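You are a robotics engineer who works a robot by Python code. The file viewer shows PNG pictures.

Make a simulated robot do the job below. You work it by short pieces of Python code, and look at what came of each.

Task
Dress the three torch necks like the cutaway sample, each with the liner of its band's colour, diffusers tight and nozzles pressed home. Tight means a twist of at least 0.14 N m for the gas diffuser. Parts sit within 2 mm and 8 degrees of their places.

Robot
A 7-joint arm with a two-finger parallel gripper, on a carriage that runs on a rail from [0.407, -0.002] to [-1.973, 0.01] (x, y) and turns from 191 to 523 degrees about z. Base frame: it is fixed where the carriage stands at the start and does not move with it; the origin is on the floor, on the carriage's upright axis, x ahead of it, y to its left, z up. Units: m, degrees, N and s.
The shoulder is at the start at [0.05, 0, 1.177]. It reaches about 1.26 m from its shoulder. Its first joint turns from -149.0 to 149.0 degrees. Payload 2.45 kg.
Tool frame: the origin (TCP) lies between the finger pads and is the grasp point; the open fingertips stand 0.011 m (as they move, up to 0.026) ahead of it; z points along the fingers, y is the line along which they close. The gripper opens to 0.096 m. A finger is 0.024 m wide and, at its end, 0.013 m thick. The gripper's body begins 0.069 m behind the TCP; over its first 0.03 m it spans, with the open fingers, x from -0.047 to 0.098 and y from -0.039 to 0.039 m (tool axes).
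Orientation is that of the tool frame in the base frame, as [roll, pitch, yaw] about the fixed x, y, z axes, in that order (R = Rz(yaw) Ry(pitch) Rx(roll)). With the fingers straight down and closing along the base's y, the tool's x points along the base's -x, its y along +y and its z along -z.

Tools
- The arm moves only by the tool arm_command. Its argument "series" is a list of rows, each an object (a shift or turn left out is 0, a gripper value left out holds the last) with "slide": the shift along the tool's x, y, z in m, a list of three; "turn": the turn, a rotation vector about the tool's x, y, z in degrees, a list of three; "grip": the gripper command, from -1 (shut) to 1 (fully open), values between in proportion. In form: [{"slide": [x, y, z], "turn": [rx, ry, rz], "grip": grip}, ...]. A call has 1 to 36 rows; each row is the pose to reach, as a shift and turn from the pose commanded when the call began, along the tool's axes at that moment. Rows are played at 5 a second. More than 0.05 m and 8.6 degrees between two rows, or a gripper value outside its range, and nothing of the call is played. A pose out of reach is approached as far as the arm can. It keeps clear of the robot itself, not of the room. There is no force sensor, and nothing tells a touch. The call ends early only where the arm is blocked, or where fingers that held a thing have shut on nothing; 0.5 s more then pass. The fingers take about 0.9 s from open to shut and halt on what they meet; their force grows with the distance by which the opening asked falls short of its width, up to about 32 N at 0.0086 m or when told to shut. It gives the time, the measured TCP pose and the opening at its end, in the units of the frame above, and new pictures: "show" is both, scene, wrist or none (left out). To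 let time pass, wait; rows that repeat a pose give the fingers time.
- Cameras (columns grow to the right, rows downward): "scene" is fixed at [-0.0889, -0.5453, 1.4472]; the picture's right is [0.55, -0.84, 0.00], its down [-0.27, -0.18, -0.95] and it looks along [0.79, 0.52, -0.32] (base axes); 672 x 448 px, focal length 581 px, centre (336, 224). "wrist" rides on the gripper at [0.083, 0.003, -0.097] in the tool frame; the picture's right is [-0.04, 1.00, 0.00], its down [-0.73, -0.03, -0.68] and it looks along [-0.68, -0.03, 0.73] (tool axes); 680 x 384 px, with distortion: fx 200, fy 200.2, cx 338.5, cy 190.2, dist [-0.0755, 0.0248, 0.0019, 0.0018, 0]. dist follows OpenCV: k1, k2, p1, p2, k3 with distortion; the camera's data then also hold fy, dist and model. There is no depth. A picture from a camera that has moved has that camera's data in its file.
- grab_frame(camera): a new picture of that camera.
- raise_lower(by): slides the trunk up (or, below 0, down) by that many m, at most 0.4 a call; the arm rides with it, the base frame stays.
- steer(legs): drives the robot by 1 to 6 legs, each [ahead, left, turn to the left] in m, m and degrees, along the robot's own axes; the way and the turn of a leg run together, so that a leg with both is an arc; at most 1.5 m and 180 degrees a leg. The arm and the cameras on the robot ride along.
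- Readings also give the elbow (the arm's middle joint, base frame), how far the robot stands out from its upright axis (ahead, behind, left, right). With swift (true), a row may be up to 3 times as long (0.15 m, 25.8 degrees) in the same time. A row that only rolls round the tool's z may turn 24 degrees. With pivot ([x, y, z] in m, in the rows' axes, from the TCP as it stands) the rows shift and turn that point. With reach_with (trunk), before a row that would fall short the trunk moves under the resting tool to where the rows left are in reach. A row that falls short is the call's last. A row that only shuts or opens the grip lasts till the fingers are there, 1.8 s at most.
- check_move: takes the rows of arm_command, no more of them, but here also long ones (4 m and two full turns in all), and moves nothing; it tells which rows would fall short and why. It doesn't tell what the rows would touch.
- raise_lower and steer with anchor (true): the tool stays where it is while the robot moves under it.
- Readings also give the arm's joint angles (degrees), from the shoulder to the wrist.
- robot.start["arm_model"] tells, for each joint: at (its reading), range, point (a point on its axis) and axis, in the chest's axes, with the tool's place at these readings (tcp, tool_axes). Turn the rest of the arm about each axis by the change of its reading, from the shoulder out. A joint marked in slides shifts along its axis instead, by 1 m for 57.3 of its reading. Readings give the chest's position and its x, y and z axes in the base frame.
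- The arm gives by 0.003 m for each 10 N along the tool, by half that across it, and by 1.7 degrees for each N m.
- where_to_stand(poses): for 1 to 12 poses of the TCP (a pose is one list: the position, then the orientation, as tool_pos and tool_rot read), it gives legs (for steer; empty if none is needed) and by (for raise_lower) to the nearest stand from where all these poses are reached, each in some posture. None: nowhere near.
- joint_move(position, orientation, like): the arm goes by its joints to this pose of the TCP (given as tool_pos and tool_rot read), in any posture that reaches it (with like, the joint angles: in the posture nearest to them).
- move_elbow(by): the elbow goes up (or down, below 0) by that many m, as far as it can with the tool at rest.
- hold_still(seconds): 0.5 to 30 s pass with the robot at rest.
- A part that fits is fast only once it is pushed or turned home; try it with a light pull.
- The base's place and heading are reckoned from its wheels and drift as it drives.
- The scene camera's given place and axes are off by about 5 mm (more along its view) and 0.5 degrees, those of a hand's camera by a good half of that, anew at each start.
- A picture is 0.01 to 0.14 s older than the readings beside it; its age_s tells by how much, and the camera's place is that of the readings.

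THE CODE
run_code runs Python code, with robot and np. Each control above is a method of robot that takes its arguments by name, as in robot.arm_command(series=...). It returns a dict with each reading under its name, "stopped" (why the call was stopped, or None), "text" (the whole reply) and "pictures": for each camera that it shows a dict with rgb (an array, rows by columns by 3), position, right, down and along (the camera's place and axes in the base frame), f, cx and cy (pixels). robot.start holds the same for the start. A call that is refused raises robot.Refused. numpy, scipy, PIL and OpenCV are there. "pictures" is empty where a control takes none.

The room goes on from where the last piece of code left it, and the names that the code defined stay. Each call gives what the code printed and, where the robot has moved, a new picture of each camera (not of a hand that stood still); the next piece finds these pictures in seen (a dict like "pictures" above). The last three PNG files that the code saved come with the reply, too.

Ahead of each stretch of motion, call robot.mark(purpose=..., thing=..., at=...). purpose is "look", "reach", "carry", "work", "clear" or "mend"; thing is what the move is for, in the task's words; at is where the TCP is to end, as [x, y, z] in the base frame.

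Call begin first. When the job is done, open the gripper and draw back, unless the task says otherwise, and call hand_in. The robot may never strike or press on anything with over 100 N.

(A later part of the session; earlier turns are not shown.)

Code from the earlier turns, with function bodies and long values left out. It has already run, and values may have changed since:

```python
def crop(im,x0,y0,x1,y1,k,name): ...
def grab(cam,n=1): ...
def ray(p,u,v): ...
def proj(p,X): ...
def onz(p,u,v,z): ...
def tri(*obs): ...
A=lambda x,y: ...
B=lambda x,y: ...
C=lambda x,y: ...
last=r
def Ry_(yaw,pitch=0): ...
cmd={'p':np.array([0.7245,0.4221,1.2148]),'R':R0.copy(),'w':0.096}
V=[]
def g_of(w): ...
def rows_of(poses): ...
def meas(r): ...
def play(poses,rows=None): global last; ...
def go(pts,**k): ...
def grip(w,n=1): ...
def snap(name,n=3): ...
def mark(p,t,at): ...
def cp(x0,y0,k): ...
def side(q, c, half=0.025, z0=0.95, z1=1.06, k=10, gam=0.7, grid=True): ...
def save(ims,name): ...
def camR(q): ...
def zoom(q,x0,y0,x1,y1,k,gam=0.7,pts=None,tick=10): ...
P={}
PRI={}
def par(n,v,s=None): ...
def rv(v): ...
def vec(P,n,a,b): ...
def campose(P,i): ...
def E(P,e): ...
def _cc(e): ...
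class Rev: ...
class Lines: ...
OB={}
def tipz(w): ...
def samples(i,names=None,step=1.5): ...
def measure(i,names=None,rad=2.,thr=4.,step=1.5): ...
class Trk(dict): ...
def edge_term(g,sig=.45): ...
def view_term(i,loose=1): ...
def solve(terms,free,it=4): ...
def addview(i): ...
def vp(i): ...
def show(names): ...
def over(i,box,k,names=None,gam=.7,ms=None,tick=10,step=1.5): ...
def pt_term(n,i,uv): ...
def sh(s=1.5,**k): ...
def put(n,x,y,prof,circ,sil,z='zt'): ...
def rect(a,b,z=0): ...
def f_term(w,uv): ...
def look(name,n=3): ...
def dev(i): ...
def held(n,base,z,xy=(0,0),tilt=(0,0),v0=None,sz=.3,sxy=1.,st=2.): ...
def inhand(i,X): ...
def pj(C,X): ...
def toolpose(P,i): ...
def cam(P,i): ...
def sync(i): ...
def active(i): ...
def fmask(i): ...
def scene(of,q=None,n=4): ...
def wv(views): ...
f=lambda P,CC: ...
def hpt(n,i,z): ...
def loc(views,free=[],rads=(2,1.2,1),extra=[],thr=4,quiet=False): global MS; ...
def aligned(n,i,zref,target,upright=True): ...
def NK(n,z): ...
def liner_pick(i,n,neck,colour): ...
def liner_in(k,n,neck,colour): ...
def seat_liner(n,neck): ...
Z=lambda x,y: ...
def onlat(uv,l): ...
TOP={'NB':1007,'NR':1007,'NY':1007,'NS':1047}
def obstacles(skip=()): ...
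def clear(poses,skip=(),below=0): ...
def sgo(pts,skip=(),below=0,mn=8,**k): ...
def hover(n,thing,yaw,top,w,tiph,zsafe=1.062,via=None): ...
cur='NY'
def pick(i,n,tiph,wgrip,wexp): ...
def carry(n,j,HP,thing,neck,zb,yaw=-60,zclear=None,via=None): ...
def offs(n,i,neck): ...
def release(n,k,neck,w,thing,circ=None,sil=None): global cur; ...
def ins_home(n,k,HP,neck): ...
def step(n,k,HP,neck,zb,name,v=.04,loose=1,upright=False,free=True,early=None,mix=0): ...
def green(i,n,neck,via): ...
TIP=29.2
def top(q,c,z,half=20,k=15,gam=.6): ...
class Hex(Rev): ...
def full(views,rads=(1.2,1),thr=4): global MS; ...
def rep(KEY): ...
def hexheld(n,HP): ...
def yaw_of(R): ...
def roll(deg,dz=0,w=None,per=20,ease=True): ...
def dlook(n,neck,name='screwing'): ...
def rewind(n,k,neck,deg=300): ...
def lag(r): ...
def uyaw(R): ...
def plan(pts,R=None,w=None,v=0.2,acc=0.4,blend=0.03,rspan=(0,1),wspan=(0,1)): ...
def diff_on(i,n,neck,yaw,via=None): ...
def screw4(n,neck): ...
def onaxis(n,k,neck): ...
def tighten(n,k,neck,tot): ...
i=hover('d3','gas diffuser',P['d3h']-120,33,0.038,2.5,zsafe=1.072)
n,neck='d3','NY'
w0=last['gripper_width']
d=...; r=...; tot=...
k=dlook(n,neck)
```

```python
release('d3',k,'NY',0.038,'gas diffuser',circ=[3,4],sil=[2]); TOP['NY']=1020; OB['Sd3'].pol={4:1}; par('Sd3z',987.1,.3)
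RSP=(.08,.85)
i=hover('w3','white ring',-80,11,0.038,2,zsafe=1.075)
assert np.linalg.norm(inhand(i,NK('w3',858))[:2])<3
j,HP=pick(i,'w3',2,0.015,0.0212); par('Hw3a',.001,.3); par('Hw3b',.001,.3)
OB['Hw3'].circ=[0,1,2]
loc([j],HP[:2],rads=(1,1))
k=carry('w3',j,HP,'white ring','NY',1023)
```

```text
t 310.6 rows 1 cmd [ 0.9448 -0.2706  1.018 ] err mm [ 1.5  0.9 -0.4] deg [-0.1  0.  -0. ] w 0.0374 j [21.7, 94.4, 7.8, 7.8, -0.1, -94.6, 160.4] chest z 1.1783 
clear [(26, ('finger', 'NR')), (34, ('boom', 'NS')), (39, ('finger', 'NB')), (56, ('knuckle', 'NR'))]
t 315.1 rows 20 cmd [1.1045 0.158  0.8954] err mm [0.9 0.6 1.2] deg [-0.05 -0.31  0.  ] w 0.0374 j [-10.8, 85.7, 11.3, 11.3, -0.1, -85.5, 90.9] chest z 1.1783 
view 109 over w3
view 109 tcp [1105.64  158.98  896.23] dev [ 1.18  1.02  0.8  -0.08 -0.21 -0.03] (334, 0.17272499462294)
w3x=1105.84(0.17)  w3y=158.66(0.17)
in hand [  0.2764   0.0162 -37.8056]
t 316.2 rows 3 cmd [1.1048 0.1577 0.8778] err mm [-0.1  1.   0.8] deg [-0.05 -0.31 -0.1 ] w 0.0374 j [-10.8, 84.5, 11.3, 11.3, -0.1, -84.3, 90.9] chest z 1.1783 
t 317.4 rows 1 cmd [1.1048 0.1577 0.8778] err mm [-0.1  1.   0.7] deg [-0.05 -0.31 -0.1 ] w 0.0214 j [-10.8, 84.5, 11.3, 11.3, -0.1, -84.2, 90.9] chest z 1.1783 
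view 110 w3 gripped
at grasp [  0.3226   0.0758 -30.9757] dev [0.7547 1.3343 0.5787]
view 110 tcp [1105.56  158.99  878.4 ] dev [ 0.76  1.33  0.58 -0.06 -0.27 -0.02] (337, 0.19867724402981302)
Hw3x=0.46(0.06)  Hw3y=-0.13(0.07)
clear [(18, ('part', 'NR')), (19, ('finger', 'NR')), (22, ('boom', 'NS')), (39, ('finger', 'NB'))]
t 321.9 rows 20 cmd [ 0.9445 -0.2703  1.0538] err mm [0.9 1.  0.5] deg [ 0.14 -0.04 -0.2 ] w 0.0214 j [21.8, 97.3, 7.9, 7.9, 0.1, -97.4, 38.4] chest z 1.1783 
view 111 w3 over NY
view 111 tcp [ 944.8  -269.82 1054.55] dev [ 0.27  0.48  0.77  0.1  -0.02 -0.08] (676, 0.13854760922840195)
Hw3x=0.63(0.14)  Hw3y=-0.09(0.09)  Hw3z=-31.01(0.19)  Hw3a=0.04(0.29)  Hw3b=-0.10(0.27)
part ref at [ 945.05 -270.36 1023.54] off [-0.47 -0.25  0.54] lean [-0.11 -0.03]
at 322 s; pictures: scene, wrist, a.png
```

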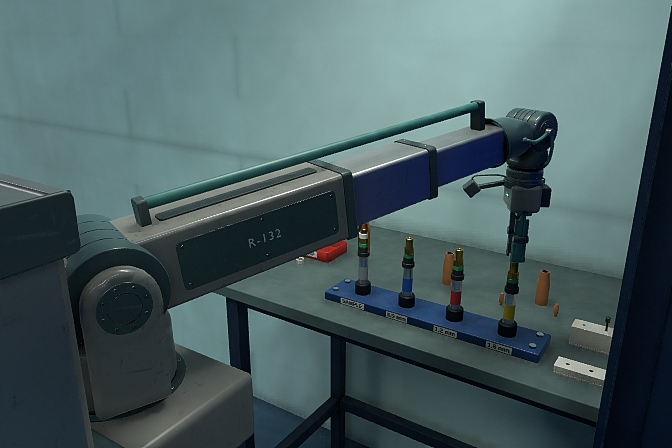

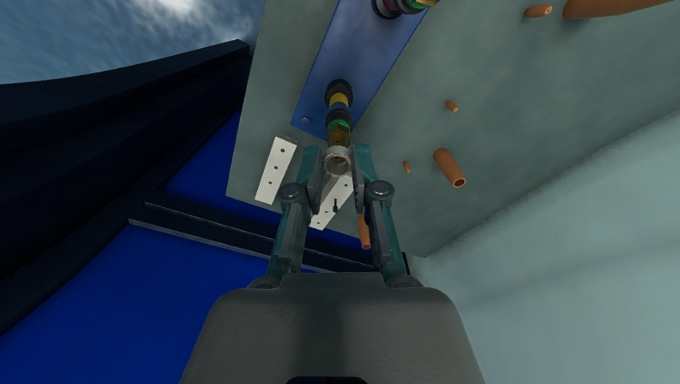

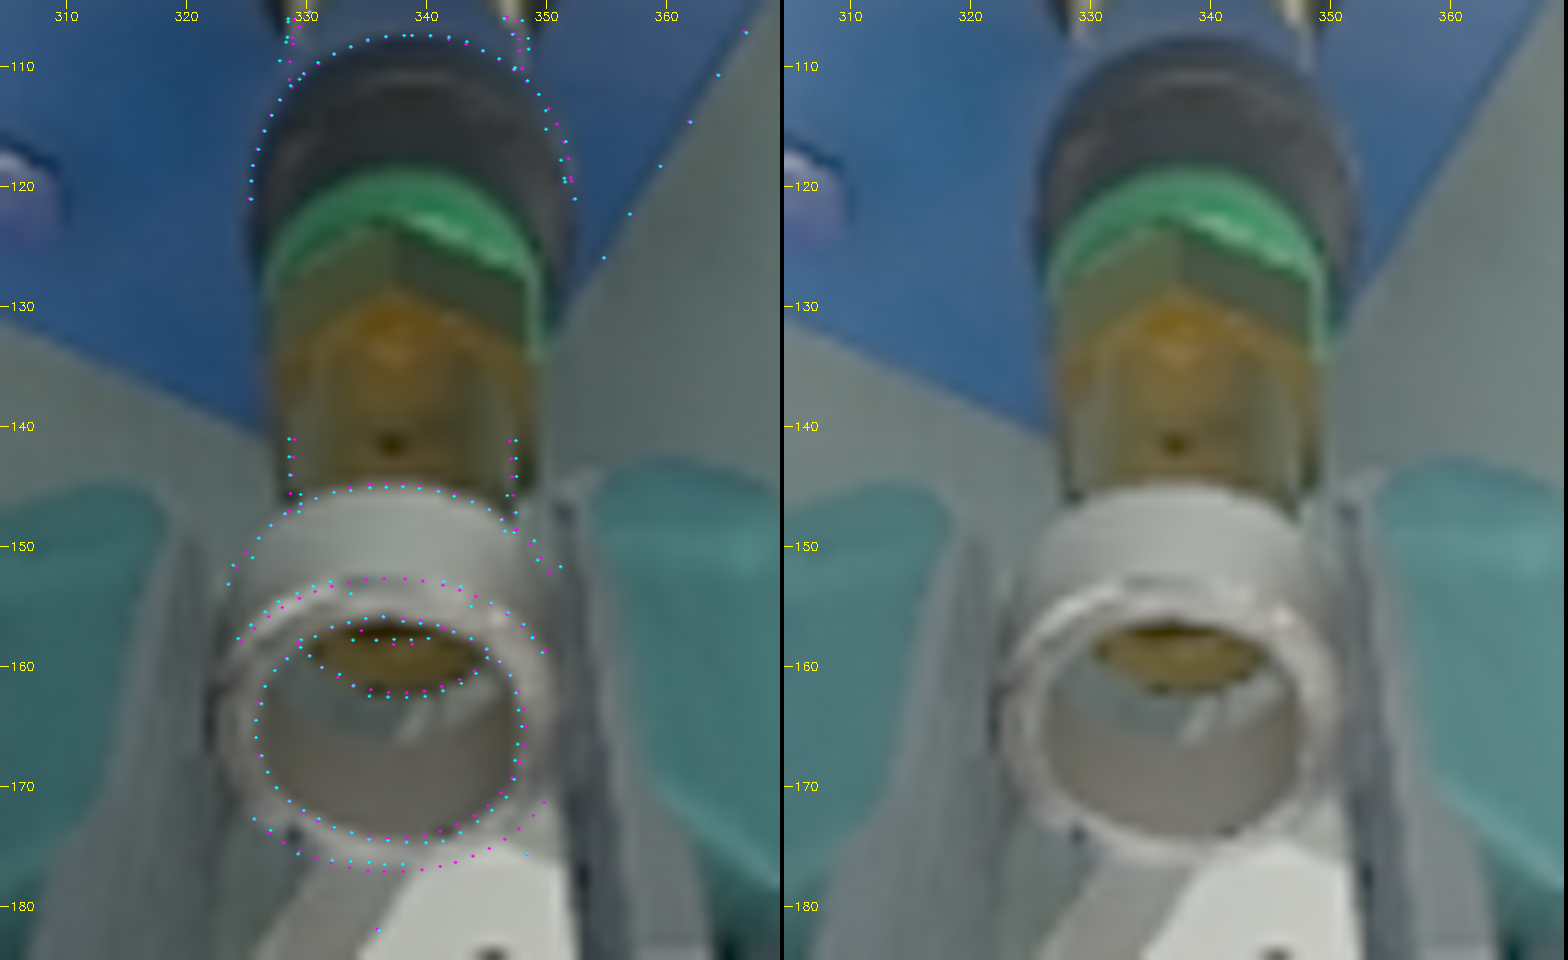

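```python
DV=np.array([.7,.6,.2])
def white_home(n,k,HP,neck):
    assert np.linalg.norm(offs(n,k,neck))<1.3
    k=step(n,k,HP,neck,1015,'white ring entering',v=.012,loose=6,early=1,mix=.25)
    assert hpt(n,k,0)[2]<1016.5
    k=step(n,k,HP,neck,996.3,'white ring home',v=.025,loose=6,mix=.25)
    assert hpt(n,k,0)[2]<998.8
    return k
k=white_home('w3',k,HP,'NY')
```

```text
part ref at [ 945.05 -270.36 1023.54] off [-0.47 -0.25  8.54] lean [-0.11 -0.03]
t 323.1 rows 5 cmd [ 0.9449 -0.2701  1.0452] err mm [ 0.2  0.4 -0.6] deg [ 0.14 -0.04 -0.2 ] w 0.0214 j [21.8, 96.6, 7.9, 7.9, 0.1, -96.7, 38.4] chest z 1.1783 
view 112 white ring entering
view 112 tcp [ 945.63 -269.61 1045.42] dev [ 0.73  0.47  0.19  0.11 -0.   -0.09] (689, 0.15053854884418558)
Hw3x=0.57(0.14)  Hw3y=-0.16(0.08)  Hw3z=-31.02(0.19)  Hw3a=0.04(0.29)  Hw3b=-0.14(0.27)
part ref at [ 945.78 -270.13 1014.4 ] off [ 0.25 -0.02 -0.6 ] lean [-0.1  -0.01]
part ref at [ 945.78 -270.13 1014.4 ] off [ 0.25 -0.02 18.1 ] lean [-0.1  -0.01]
t 324.5 rows 6 cmd [ 0.9447 -0.2701  1.0271] err mm [ 1.8 -0.4  1.8] deg [ 0.14 -0.04 -0.2 ] w 0.0214 j [21.8, 95.3, 7.8, 7.8, 0.1, -95.3, 38.4] chest z 1.1783 
view 113 white ring home
view 113 tcp [ 945.58 -269.63 1029.24] dev [ 0.93  0.46  2.1   0.1  -0.   -0.09] (716, 0.15110304897234828)
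Hw3x=0.55(0.15)  Hw3y=-0.20(0.10)  Hw3z=-31.00(0.20)  Hw3a=-0.04(0.29)  Hw3b=-0.20(0.28)
part ref at [ 945.69 -270.15  998.24] off [ 0.16 -0.04  1.94] lean [-0.06  0.09]
at 325 s; pictures: scene, wrist, a.png
```

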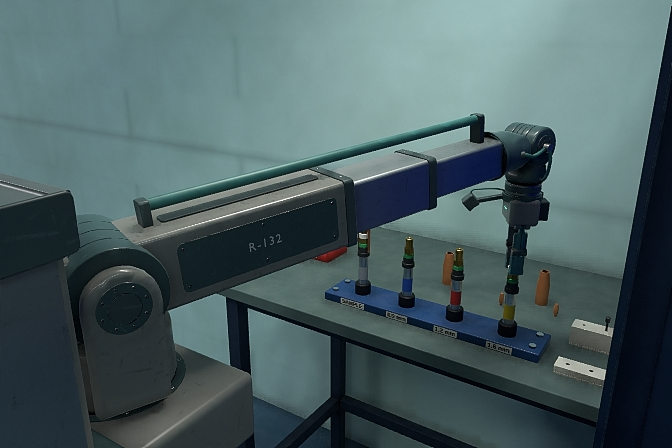

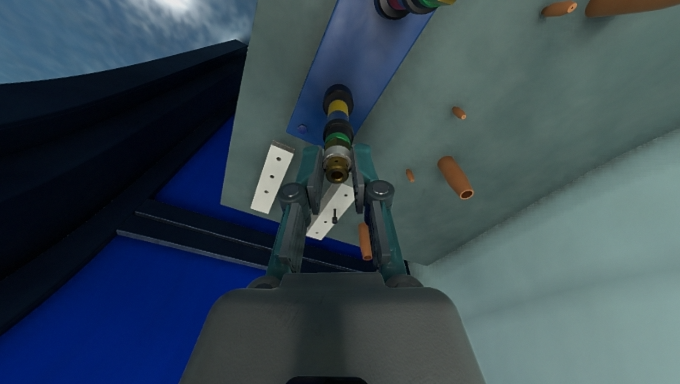

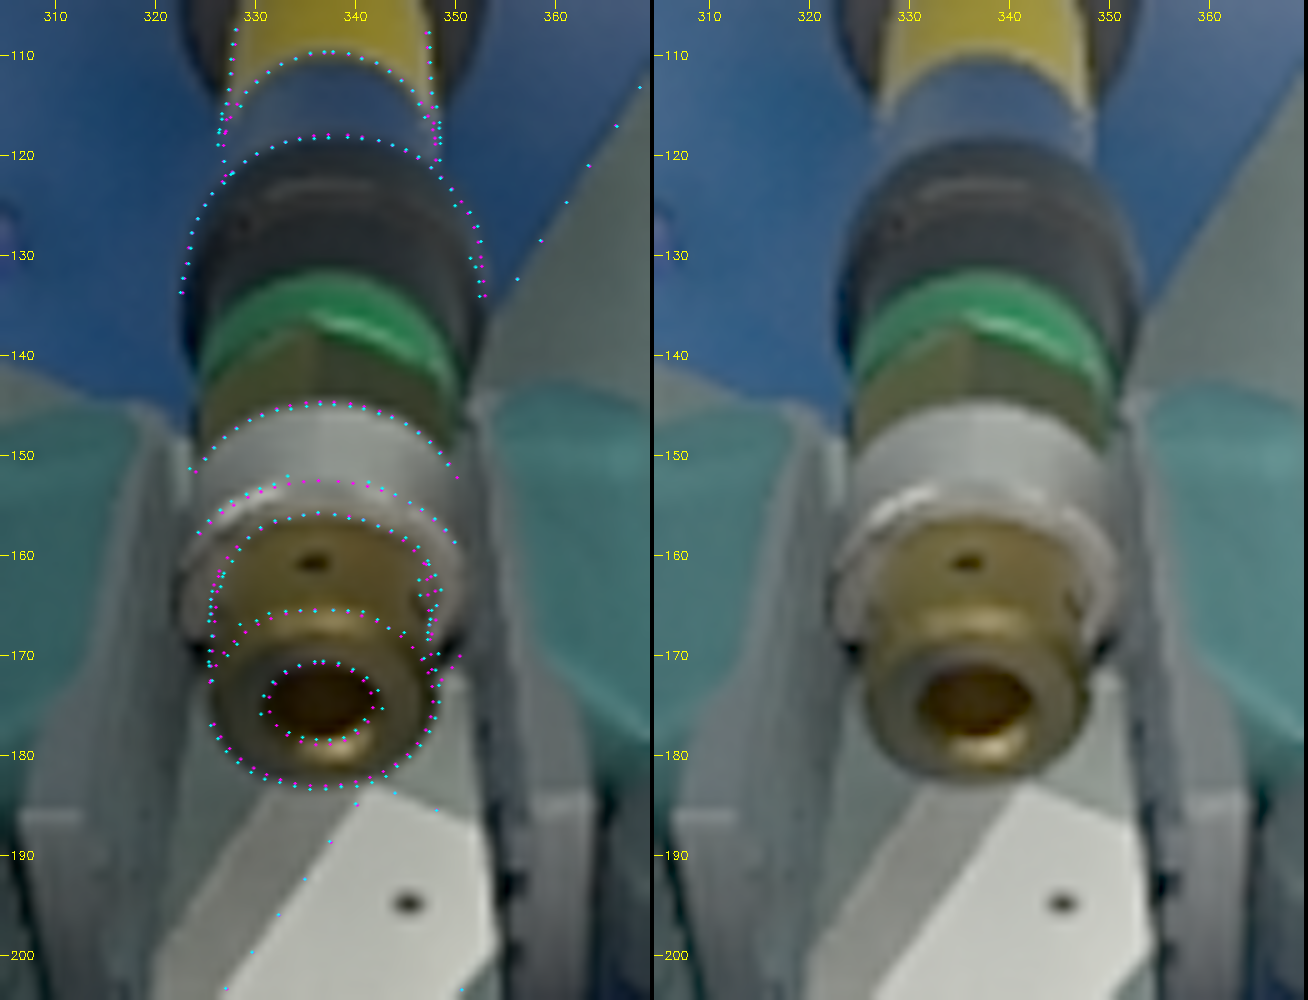

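```python
e=[onz(V[42],u,v,P['zt']/1e3)*1e3 for u,v in[(429,223),(540,139.5)]]+[onz(V[36],u,v,P['zt']/1e3)*1e3 for u,v in[(390,160),(507,24)]]
print(np.round(e,1)); assert min(x[0] for x in e)>1067
def white(i,n,neck,via):
    assert np.linalg.norm(inhand(i,NK(n,858))[:2])<3
    j,HP=pick(i,n,2,0.015,0.0212); par('H'+n+'a',.001,.3); par('H'+n+'b',.001,.3); OB['H'+n].circ=[0,1,2]
    loc([j],HP[:2],rads=(1,1),quiet=True)
    k=carry(n,j,HP,'white ring',neck,1023,via=via)
    return white_home(n,k,HP,neck),HP
release('w3',k,'NY',0.038,'white ring')
i=hover('w2','white ring',0,11,0.038,2,zsafe=1.075,via=[[1.025,0.0,1.07],[1.04,0.15,1.05]])
k,HP=white(i,'w2','NR',[[1.035,0.12],[1.015,-0.03]])
```

```text
[[1085.2  246.5  847.4]
 [1086.5  381.2  847.4]
 [1081.3  265.   847.4]
 [1082.9  380.1  847.4]]
t 325.6 rows 2 cmd [ 0.9447 -0.2701  1.0289] err mm [ 0.9  2.  -0.4] deg [ 0.05 -0.09 -0.2 ] w 0.0381 j [21.7, 95.3, 7.8, 7.8, 0.1, -95.3, 38.5] chest z 1.1782 
clear [(16, ('finger', 'tray')), (24, ('finger', 'NR')), (29, ('knuckle', 'tray')), (33, ('finger', 'NB'))]
t 330.3 rows 21 cmd [1.0442 0.308  0.8954] err mm [1.7 1.4 0.8] deg [0.1 0.2 0.1] w 0.0381 j [-21.6, 85.5, 10.9, 10.9, 0.1, -85.7, 21.7] chest z 1.1783 
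view 114 over w2
view 114 tcp [1044.96  309.51  895.93] dev [0.79 1.54 0.5  0.12 0.21 0.11] (364, 0.10349974252668823)
w2x=1045.04(0.08)  w2y=308.36(0.09)
in hand [  0.2159  -1.2286 -37.4996]
t 331.4 rows 3 cmd [1.0442 0.307  0.8781] err mm [1.9 2.5 0.4] deg [0.1 0.2 0.1] w 0.0381 j [-21.6, 84.4, 10.9, 10.9, 0.1, -84.5, 21.6] chest z 1.1783 
t 332.6 rows 1 cmd [1.0442 0.307  0.8781] err mm [1.4 2.1 0.2] deg [0.1 0.2 0.1] w 0.0208 j [-21.6, 84.4, 10.9, 10.9, 0.1, -84.5, 21.6] chest z 1.1783 
view 115 w2 gripped
at grasp [  0.4038   0.0365 -31.3293] dev [0.4925 1.2736 0.6325]
clear [(14, ('part', 'tray')), (16, ('finger', 'tray')), (16, ('knuckle', 'tray')), (25, ('finger', 'NB'))]
t 337.1 rows 20 cmd [ 0.9453 -0.1597  1.0541] err mm [-0.6  1.3  0.6] deg [0.07 0.27 0.1 ] w 0.0208 j [13.2, 97.6, 7.0, 7.0, -0.1, -97.8, 46.9] chest z 1.1783 
view 116 w2 over NR
view 116 tcp [ 946.   -158.78 1053.89] dev [ 0.72  0.94 -0.24 -0.04  0.24  0.06] (642, 0.1271202211075833)
Hw2x=0.89(0.15)  Hw2y=-0.17(0.09)  Hw2z=-31.34(0.19)  Hw2a=-0.00(0.29)  Hw2b=-0.08(0.27)
part ref at [ 946.16 -159.66 1022.55] off [-0.05  0.41 -0.45] lean [0.2 0.1]
part ref at [ 946.16 -159.66 1022.55] off [-0.05  0.41  7.55] lean [0.2 0.1]
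t 338.4 rows 4 cmd [ 0.9453 -0.16    1.0466] err mm [1.4 2.1 0. ] deg [0.07 0.27 0.1 ] w 0.0208 j [13.2, 97.0, 7.0, 7.0, -0.1, -97.2, 46.8] chest z 1.1783 
view 117 white ring entering
view 117 tcp [ 946.45 -159.48 1046.52] dev [ 1.11  0.56 -0.06 -0.06  0.25  0.05] (657, 0.13947171670339903)
Hw2x=0.88(0.15)  Hw2y=-0.18(0.09)  Hw2z=-31.33(0.19)  Hw2a=-0.00(0.29)  Hw2b=-0.10(0.27)
part ref at [ 946.6  -160.36 1015.19] off [ 0.38 -0.29  0.19] lean [0.2  0.15]
part ref at [ 946.6  -160.36 1015.19] off [ 0.38 -0.29 18.89] lean [0.2  0.15]
t 339.8 rows 6 cmd [ 0.9451 -0.1598  1.0277] err mm [2.  1.1 0.9] deg [-0.01  0.22  0.1 ] w 0.0208 j [13.2, 95.6, 6.9, 6.9, -0.1, -95.8, 46.9] chest z 1.1783 
view 118 white ring home
view 118 tcp [ 945.89 -159.   1029.42] dev [ 0.84  0.76  1.73 -0.04  0.2   0.05] (673, 0.11706945449388004)
Hw2x=0.88(0.15)  Hw2y=-0.23(0.11)  Hw2z=-31.33(0.20)  Hw2a=-0.02(0.29)  Hw2b=-0.20(0.28)
part ref at [ 946.03 -159.89  998.09] off [-0.19  0.18  1.79] lean [0.12 0.22]
at 340 s; pictures: scene, wrist, a.png
```

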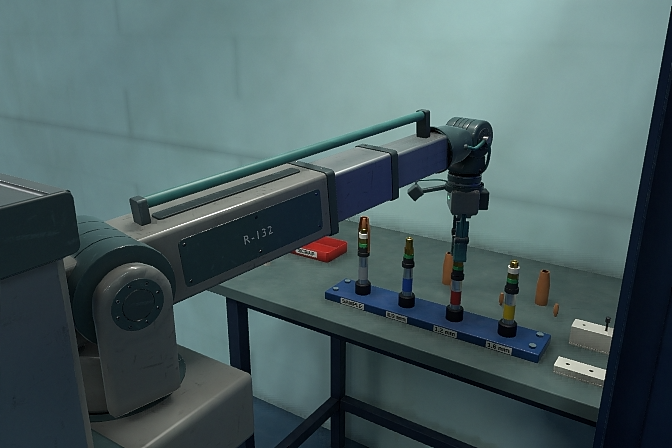

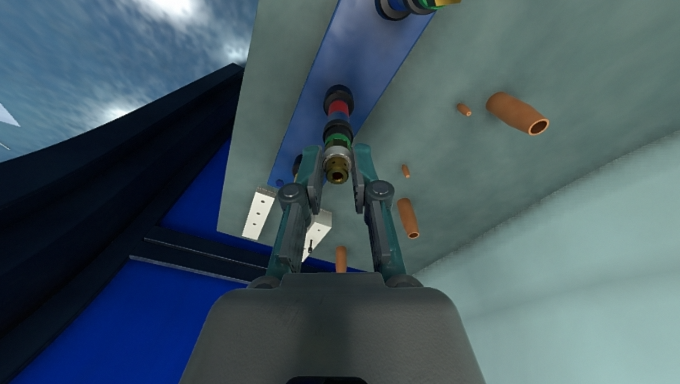

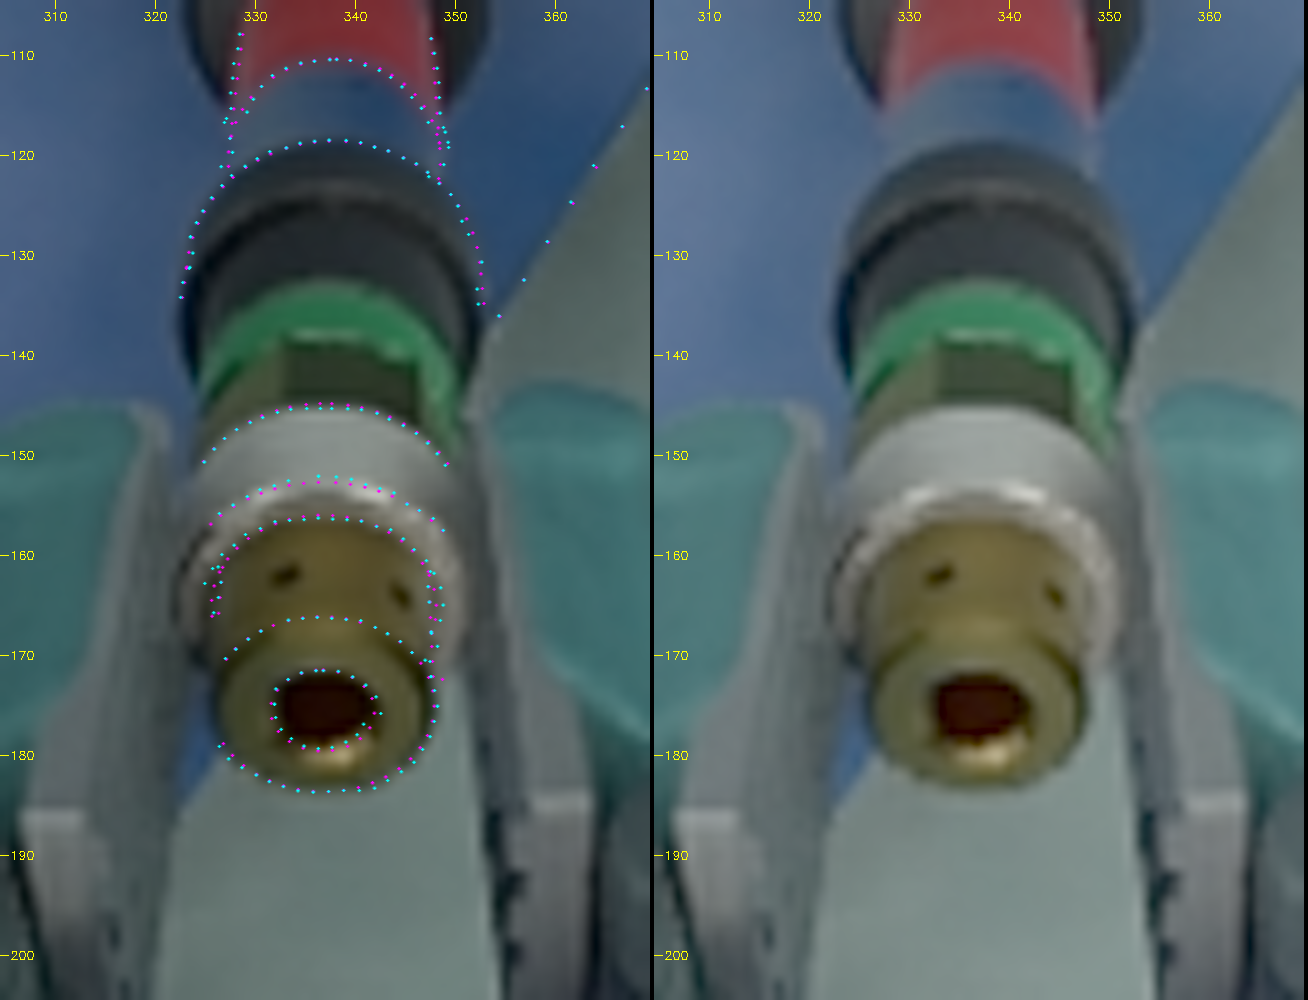

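```python
release('w2',k,'NR',0.038,'white ring')
i=hover('w1','white ring',-40,11,0.038,2,zsafe=1.075,via=[[1.02,0.02,1.075],[1.015,0.13,1.06]])
k,HP=white(i,'w1','NB',[[1.02,0.11],[1.015,0.02]])
save([side(V[63],NK('t1',0)/1e3,half=.012,z0=.84,z1=.885,k=16),side(V[30],NK('t1',0)/1e3,half=.012,z0=.84,z1=.885,k=16),side(V[96],NK('t2',0)/1e3,half=.012,z0=.84,z1=.885,k=16),side(V[82],NK('t3',0)/1e3,half=.012,z0=.84,z1=.885,k=16)],'b.png')
```

```text
t 340.5 rows 2 cmd [ 0.9451 -0.1598  1.0291] err mm [ 1.9  1.1 -0.6] deg [0.04 0.14 0.1 ] w 0.0378 j [13.2, 95.6, 6.9, 6.9, -0.1, -95.7, 46.8] chest z 1.1782 
clear [(24, ('finger', 'NS')), (26, ('finger', 'NB')), (31, ('knuckle', 'NS')), (55, ('knuckle', 'tray'))]
t 345.0 rows 20 cmd [0.9869 0.3739 0.8954] err mm [-0.6  2.   1.2] deg [-0.22  0.05 -0.1 ] w 0.0378 j [-27.6, 85.4, 10.2, 10.2, -0.2, -85.6, 67.8] chest z 1.1783 
view 119 over w1
view 119 tcp [987.38 375.23 895.88] dev [ 0.49  1.38  0.46 -0.21  0.01 -0.04] (460, 0.1458229182950454)
w1x=987.55(0.16)  w1y=374.32(0.11)
in hand [  0.639   -0.4854 -37.4605]
t 346.1 rows 3 cmd [0.9872 0.3731 0.8782] err mm [-1.2  2.3  0.3] deg [-0.22  0.05 -0.1 ] w 0.0378 j [-27.5, 84.2, 10.2, 10.2, -0.2, -84.4, 67.7] chest z 1.1783 
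t 347.2 rows 1 cmd [0.9872 0.3731 0.8782] err mm [-0.6  1.6  0.7] deg [-0.22  0.05 -0.1 ] w 0.0211 j [-27.5, 84.2, 10.2, 10.2, -0.2, -84.4, 67.7] chest z 1.1783 
view 120 w1 gripped
at grasp [  0.2614   0.5265 -31.1827] dev [-0.1513  1.1392  0.4411]
clear [(27, ('finger', 'NS')), (33, ('knuckle', 'NS')), (36, ('part', 'NS')), (51, ('knuckle', 'tray'))]
t 351.6 rows 19 cmd [ 0.9462 -0.0502  1.054 ] err mm [ 1.5  1.3 -0.7] deg [ 0.09  0.05 -0.  ] w 0.0211 j [4.1, 97.8, 6.5, 6.5, 0.0, -97.8, 56.0] chest z 1.1783 
view 121 w1 over NB
view 121 tcp [ 947.42  -48.97 1053.62] dev [ 1.25  1.21 -0.36 -0.02  0.1   0.01] (496, 0.14805274075152064)
Hw1x=0.48(0.14)  Hw1y=-0.29(0.09)  Hw1z=-31.30(0.19)  Hw1a=-0.03(0.29)  Hw1b=-0.06(0.27)
part ref at [ 947.36  -49.54 1022.32] off [ 0.5   0.55 -0.68] lean [0.1  0.09]
part ref at [ 947.36  -49.54 1022.32] off [0.5  0.55 7.32] lean [0.1  0.09]
t 352.7 rows 4 cmd [ 0.9458 -0.0506  1.0467] err mm [-0.   1.6  0.7] deg [ 0.14 -0.04 -0.  ] w 0.0211 j [4.2, 97.2, 6.5, 6.5, 0.0, -97.3, 55.9] chest z 1.1783 
view 122 white ring entering
view 122 tcp [ 946.75  -49.29 1046.97] dev [0.94 1.29 0.31 0.   0.07 0.  ] (501, 0.14407012028749533)
Hw1x=0.46(0.14)  Hw1y=-0.25(0.09)  Hw1z=-31.33(0.19)  Hw1a=0.01(0.29)  Hw1b=-0.05(0.27)
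part ref at [ 946.73  -49.8  1015.65] off [-0.13  0.28  0.65] lean [0.04 0.03]
part ref at [ 946.73  -49.8  1015.65] off [-0.13  0.28 19.35] lean [0.04 0.03]
t 354.2 rows 6 cmd [ 0.946  -0.0507  1.0273] err mm [0.7 1.7 1.6] deg [ 0.1  -0.17 -0.  ] w 0.0211 j [4.2, 95.8, 6.4, 6.4, 0.0, -95.7, 55.9] chest z 1.1784 
view 123 white ring home
view 123 tcp [ 947.03  -49.74 1029.77] dev [ 1.02  0.94  2.46  0.01 -0.05  0.01] (523, 0.13839515796116797)
Hw1x=0.50(0.14)  Hw1y=-0.16(0.10)  Hw1z=-31.22(0.20)  Hw1a=-0.05(0.29)  Hw1b=-0.18(0.28)
part ref at [947.17 -50.25 998.55] off [ 0.31 -0.17  2.25] lean [-0.1   0.17]
at 354 s; pictures: scene, wrist, a.png, b.png
```

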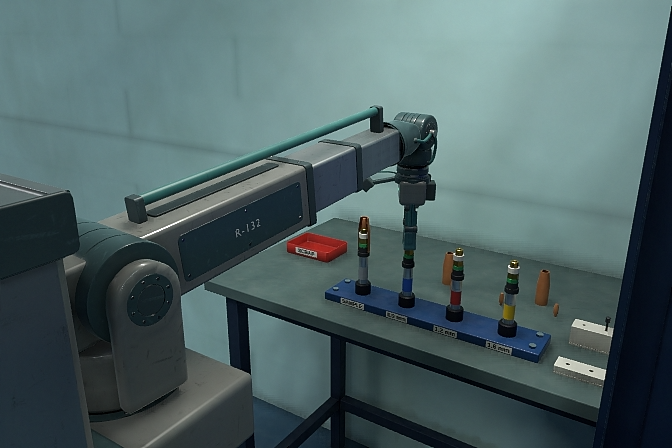

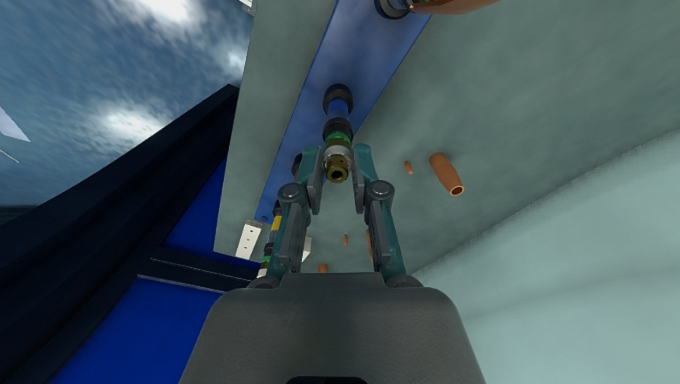

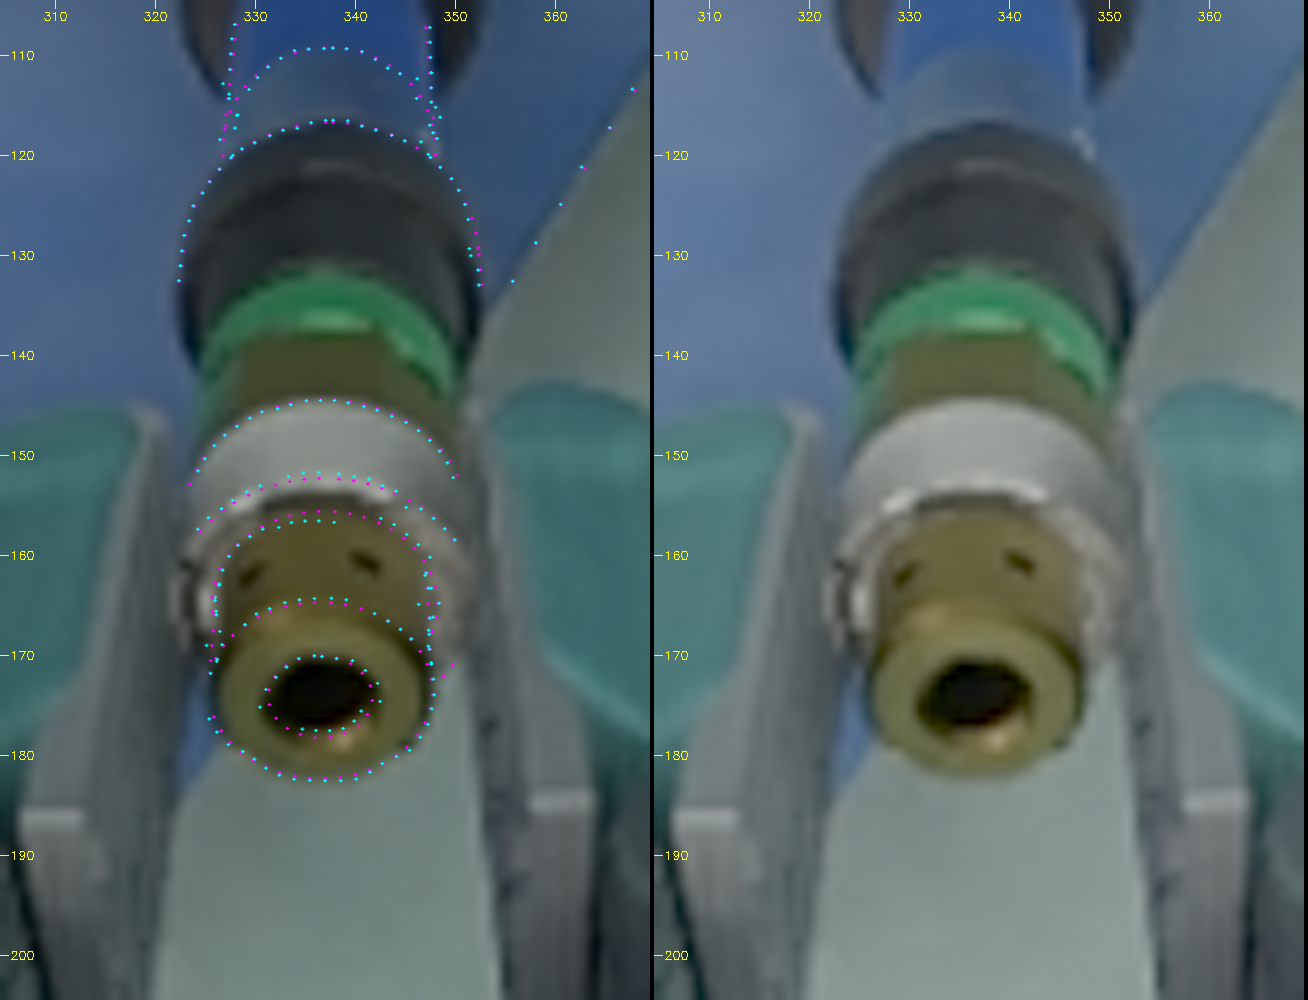

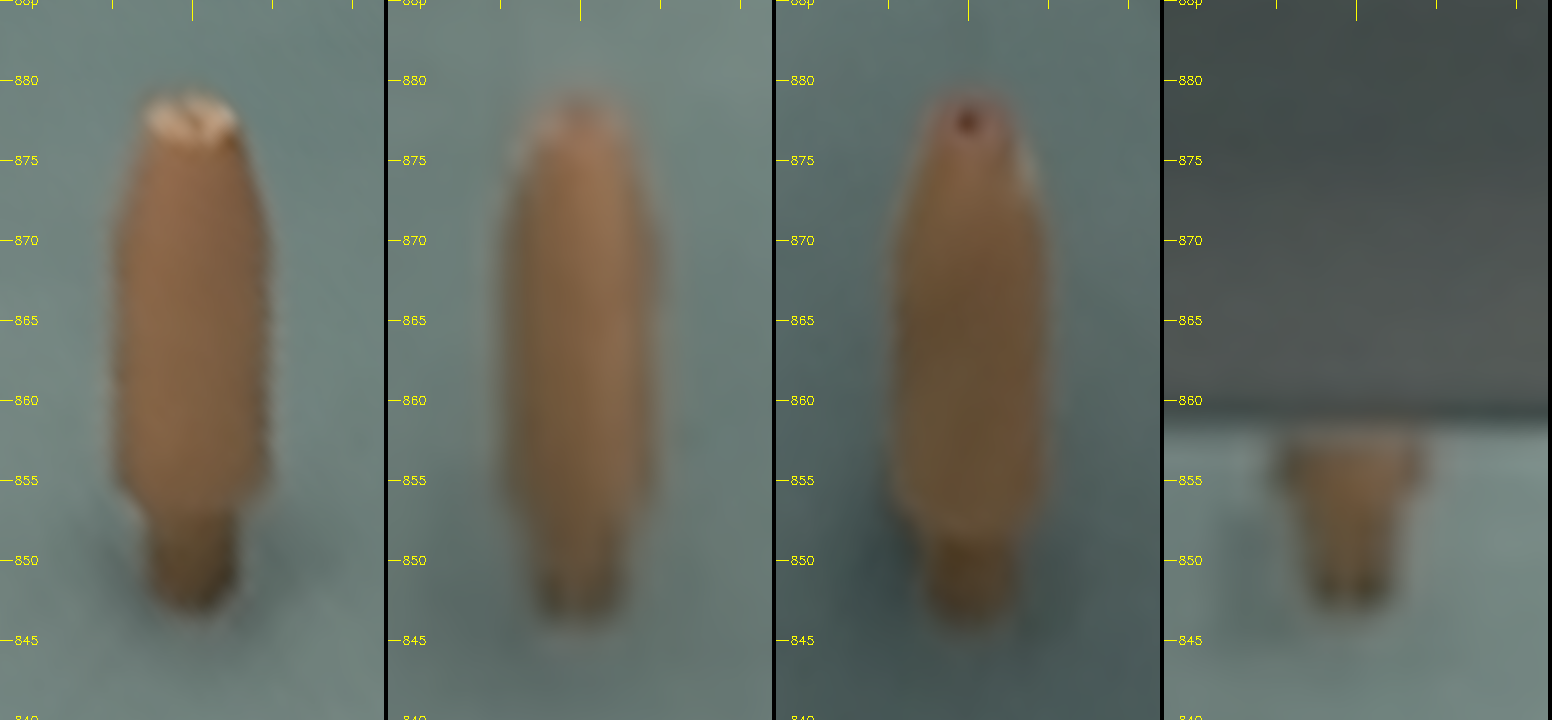

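```python
release('w1',k,'NB',0.036,'white ring')
for n in('Sw1','Sw2','Sw3'): par(n+'z',998.2,.2)
P['tr0']=2.9
RSP=(.1,.8)
def hover(n,thing,yaw,top,w,tiph,zsafe=1.062,via=None,wspan=(.3,.75),box=(295,100,380,185)):
    p0=cmd['p'].copy(); t=(NK(n,P['zt']+top+8+TIP)-DV)/1e3
    mark('reach',thing,[t[0],t[1],(P['zt']+tiph+TIP)/1e3])
    sgo([[p0[0],p0[1],zsafe]]+(via or [])+[[t[0],t[1],zsafe-.02],t],skip=(n,cur),R=Ry_(yaw),w=w,rspan=(.15,.75),wspan=wspan,blend=.025)
    i=look('over '+n); loc([i],quiet=True); loc([i],[n+'x',n+'y'],rads=(1.5,1))
    print('in hand',inhand(i,NK(n,P['zt']+top)))
    return i
def tip_over(i,n,neck,yaw,via=None):
    assert np.linalg.norm(inhand(i,NK(n,877))[:2])<2.5 and clear([(cmd['p']-[0,0,.029],cmd['R'],cmd['w'])],skip=(n,))>=9
    j,HP=pick(i,n,10,0.0,0.01); par('H'+n+'a',.001,1); par('H'+n+'b',.001,.7)
    OB['H'+n].circ=[0,2,4]; OB['H'+n].sil=[0,2,3]
    loc([j],HP,rads=(1,1),thr=3)
    return carry(n,j,HP,'contact tip',neck,1022.5,yaw=yaw,via=via),HP
i=hover('t3','contact tip',12,30,0.024,10,zsafe=1.078)
k,HP=tip_over(i,'t3','NB',0)
```

```text
t 355.0 rows 2 cmd [ 0.946  -0.0507  1.0295] err mm [ 0.6  1.7 -0.7] deg [ 0.01 -0.22  0.  ] w 0.0365 j [4.2, 95.8, 6.4, 6.4, 0.0, -95.7, 55.9] chest z 1.1782 
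clear [(18, ('knuckle', 'n1')), (23, ('finger', 'n1')), (42, ('camera', 'NR')), (57, ('body', 'n1'))]
t 358.1 rows 13 cmd [ 1.0968 -0.0941  0.9144] err mm [0.5 1.6 0.9] deg [-0.14  0.17  0.  ] w 0.0245 j [6.4, 86.9, 10.8, 10.8, -0.1, -87.0, -18.3] chest z 1.1783 
view 124 over t3
view 124 tcp [1097.8   -92.41  915.16] dev [ 0.95  1.71  0.74 -0.09  0.14  0.03] (553, 0.133814398535218)
t3x=1097.51(0.14)  t3y=-93.50(0.10)
in hand [ -0.4057  -0.9672 -37.7399]
clear [(18, ('knuckle', 'n1')), (23, ('finger', 'n1')), (28, ('body', 'n1')), (42, ('camera', 'NR'))]
t 359.4 rows 4 cmd [ 1.0965 -0.0951  0.8859] err mm [1.7 1.4 0.4] deg [-0.12  0.08 -0.1 ] w 0.0245 j [6.5, 84.9, 10.8, 10.8, -0.1, -85.1, -18.3] chest z 1.1783 
t 360.1 rows 1 cmd [ 1.0965 -0.0951  0.8859] err mm [1.7 1.4 0.3] deg [-0.12  0.08 -0.1 ] w 0.01 j [6.5, 84.9, 10.8, 10.8, -0.1, -85.0, -18.3] chest z 1.1783 
view 125 t3 gripped
at grasp [  0.0808   0.0393 -39.4212] dev [1.0007 1.5841 0.959 ]
view 125 tcp [1097.53  -93.48  886.84] dev [ 1.    1.58  0.96 -0.11  0.13 -0.07] (358, 0.11884893258059412)
Ht3x=0.13(0.31)  Ht3y=-0.16(0.22)  Ht3z=-39.42(0.20)  Ht3a=0.25(0.51)  Ht3b=-0.04(0.54)
clear [(19, ('knuckle', 'n1')), (23, ('finger', 'n1')), (23, ('part', 'n1')), (30, ('body', 'n1'))]
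t 363.2 rows 12 cmd [ 0.946  -0.0505  1.0617] err mm [0.5 0.5 0.4] deg [ 0.  -0.4  0.4] w 0.01 j [4.2, 98.5, 6.5, 6.5, 0.0, -98.2, -4.5] chest z 1.1783 
view 126 t3 over NB
view 126 tcp [ 946.95  -49.73 1061.79] dev [ 0.92  0.8   0.07  0.01 -0.26  0.37] (1057, 0.13086580851620516)
Ht3x=0.59(0.22)  Ht3y=-0.20(0.20)  Ht3z=-39.43(0.20)  Ht3a=0.07(0.47)  Ht3b=-0.70(0.40)
part ref at [ 947.72  -49.92 1022.36] off [ 0.86  0.16 -0.14] lean [-0.96 -0.08]
at 363 s; pictures: scene, wrist, a.png
```

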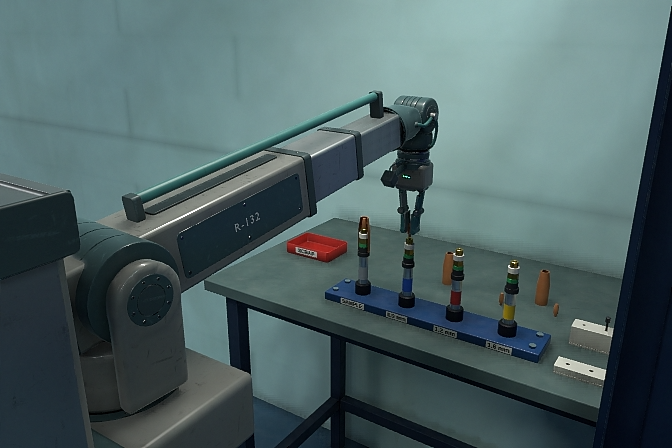

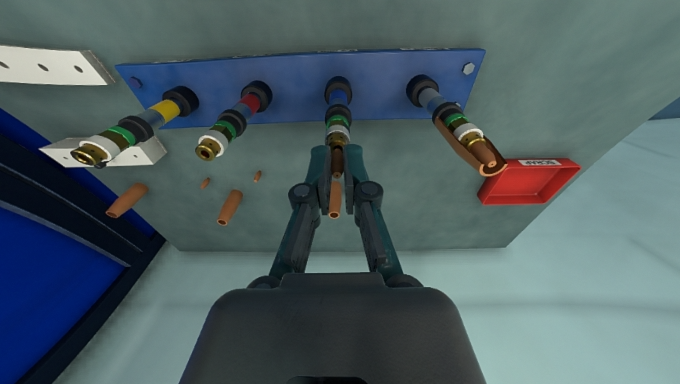

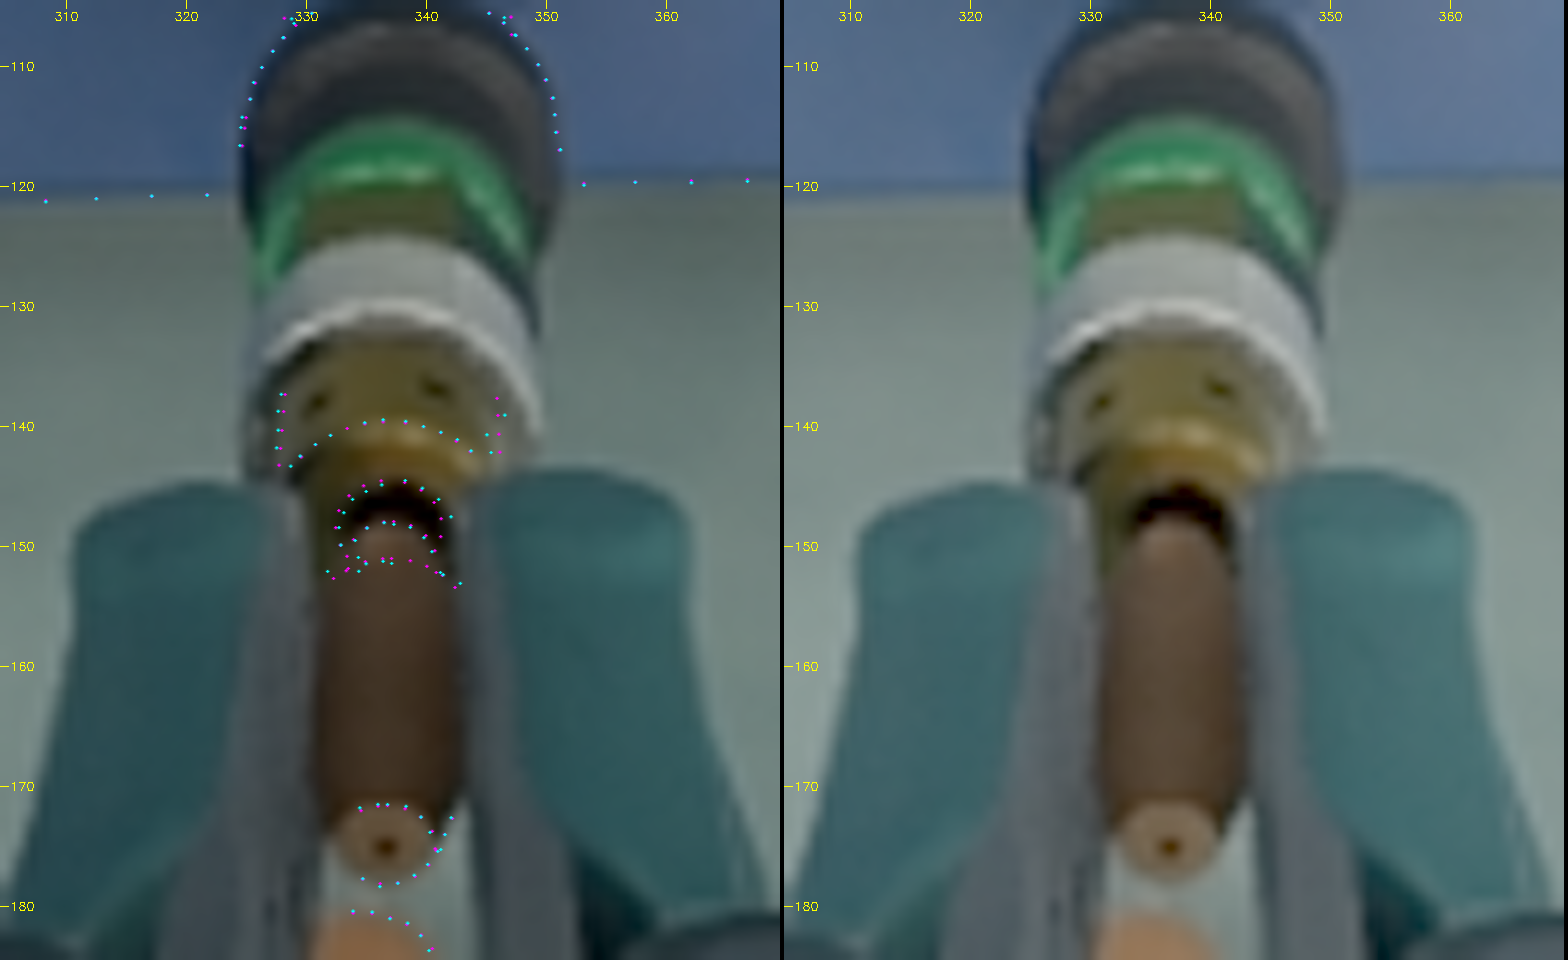

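```python
par('Ht3b',.001,.2); par('Ht3a',.001,.3); OB['Ht3'].circ=[2,4]; loc([k],HP,rads=(1,1),thr=3)
k=step('t3',k,HP,'NB',1015,'tip entering',v=.01,loose=6,early=.8,mix=.2)
```

```text
view 126 tcp [ 946.95  -49.73 1061.79] dev [ 0.92  0.8   0.07  0.01 -0.26  0.37] (1050, 0.13022303405409422)
Ht3x=0.15(0.22)  Ht3y=-0.19(0.18)  Ht3z=-39.41(0.20)  Ht3a=0.05(0.28)  Ht3b=0.00(0.20)
part ref at [ 947.27  -49.92 1022.38] off [0.41 0.17 7.38] lean [-0.26 -0.05]
t 364.6 rows 5 cmd [ 0.9457 -0.0507  1.0543] err mm [1.2 1.1 1.1] deg [ 0.  -0.3  0.4] w 0.01 j [4.2, 97.9, 6.5, 6.5, 0.0, -97.6, -4.5] chest z 1.1783 
view 127 tip entering
view 127 tcp [ 946.51  -49.79 1054.42] dev [ 0.85  0.86  0.09 -0.01 -0.24  0.38] (1039, 0.12753428051268903)
Ht3x=0.03(0.18)  Ht3y=-0.20(0.16)  Ht3z=-39.39(0.20)  Ht3a=0.00(0.27)  Ht3b=0.04(0.19)
part ref at [ 946.7   -49.99 1015.03] off [-0.15  0.09  0.03] lean [-0.2  0. ]
at 365 s; pictures: scene, wrist, a.png
```

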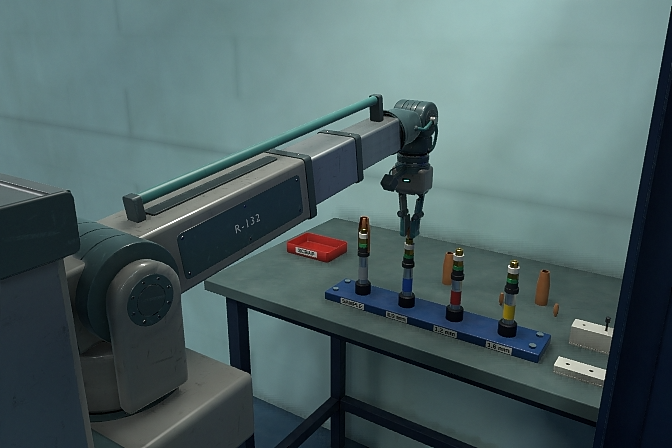

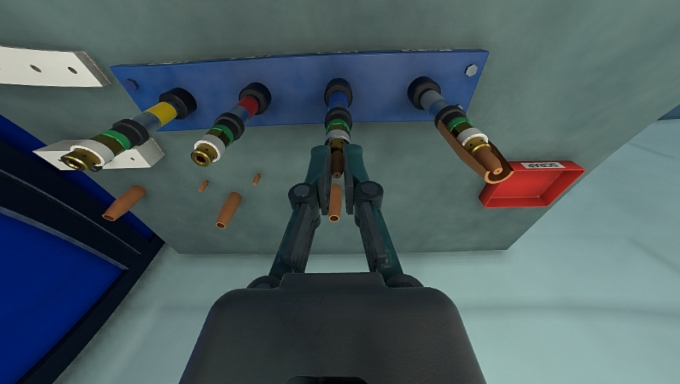

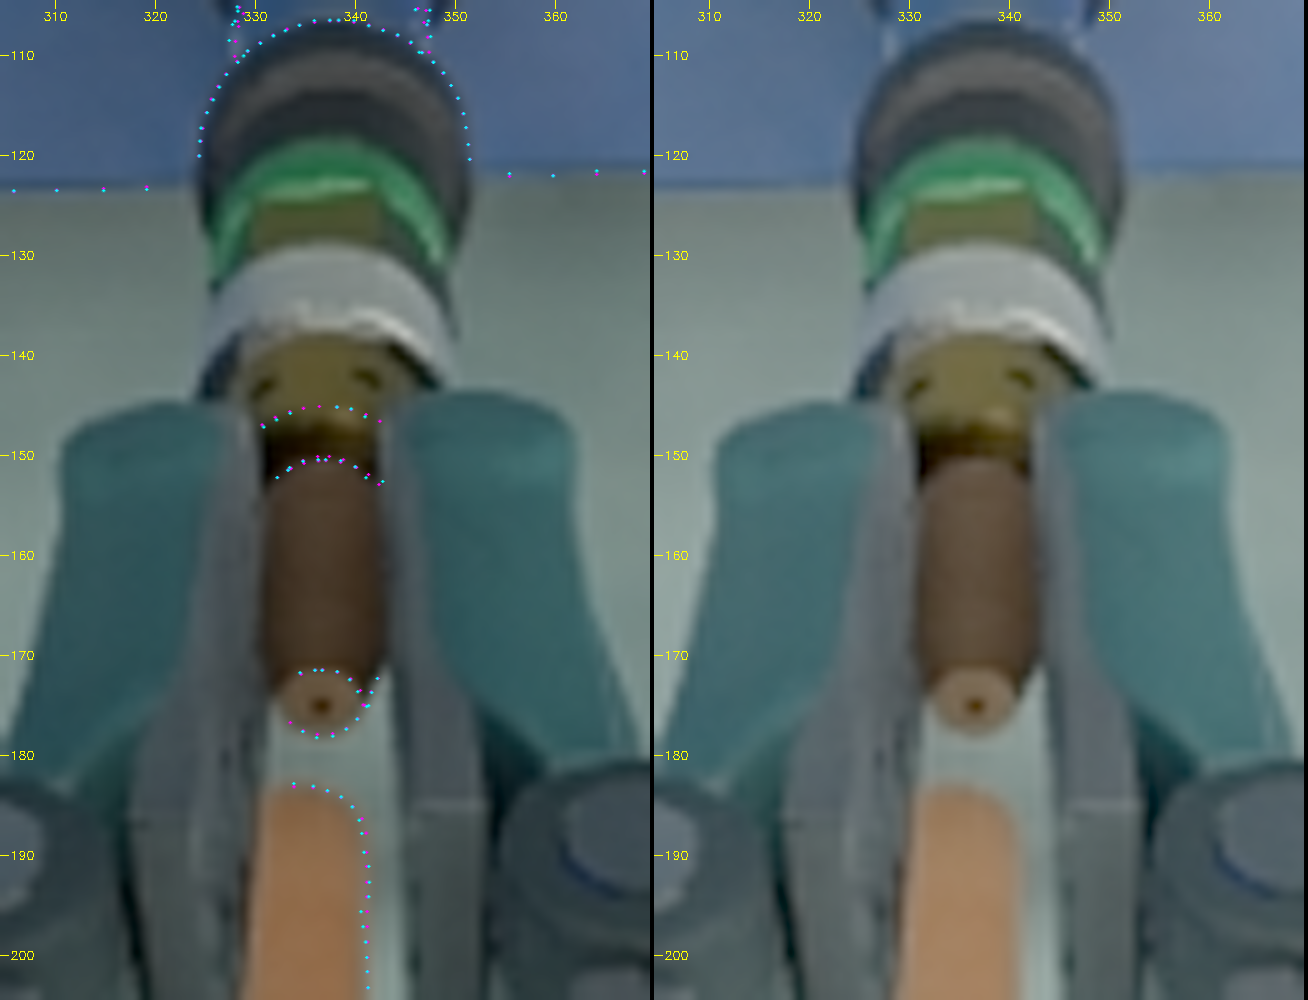

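```python
mark('work','contact tip',cmd['p']-[0,0,.002])
k=step('t3',k,HP,'NB',1008.5,'tip home',v=.01,loose=8,mix=.5)
zh=hpt('t3',k,0)[2]
go([cmd['p']+[0,0,(dev(k)[2]+1.3)/1e3]],v=.015,acc=.1)
k=look('tip pulled'); V[k]['loose']=6; loc([k]); print(zh,hpt('t3',k,0))
```

```text
part ref at [ 946.7   -49.99 1015.03] off [-0.15  0.09  6.53] lean [-0.2  0. ]
t 365.5 rows 4 cmd [ 0.9459 -0.0506  1.0478] err mm [ 1.  -0.3  3.5] deg [ 0.  -0.4  0.4] w 0.01 j [4.2, 97.6, 6.5, 6.5, 0.0, -97.3, -4.5] chest z 1.1784 
view 128 tip home
view 128 tcp [ 946.56  -49.81 1051.37] dev [ 0.68  0.81  3.57 -0.01 -0.31  0.38] (1046, 0.1246628040617892)
Ht3x=0.15(0.21)  Ht3y=-0.19(0.18)  Ht3z=-39.41(0.20)  Ht3a=0.03(0.29)  Ht3b=-0.00(0.19)
part ref at [ 946.93  -50.   1011.96] off [0.07 0.08 3.46] lean [-0.31 -0.03]
t 366.5 rows 3 cmd [ 0.9459 -0.0506  1.0527] err mm [-0.2  1.   0.1] deg [ 0.  -0.4  0.4] w 0.01 j [4.2, 97.7, 6.5, 6.5, 0.0, -97.4, -4.5] chest z 1.1782 
view 129 tip pulled
view 129 tcp [ 946.61  -49.78 1051.87] dev [ 0.73  0.83 -0.8  -0.   -0.25  0.37] (1050, 0.12675730008301114)
1011.9628260594633 [ 946.9405  -49.9735 1012.4626]
at 366 s; pictures: scene, wrist, a.png
```

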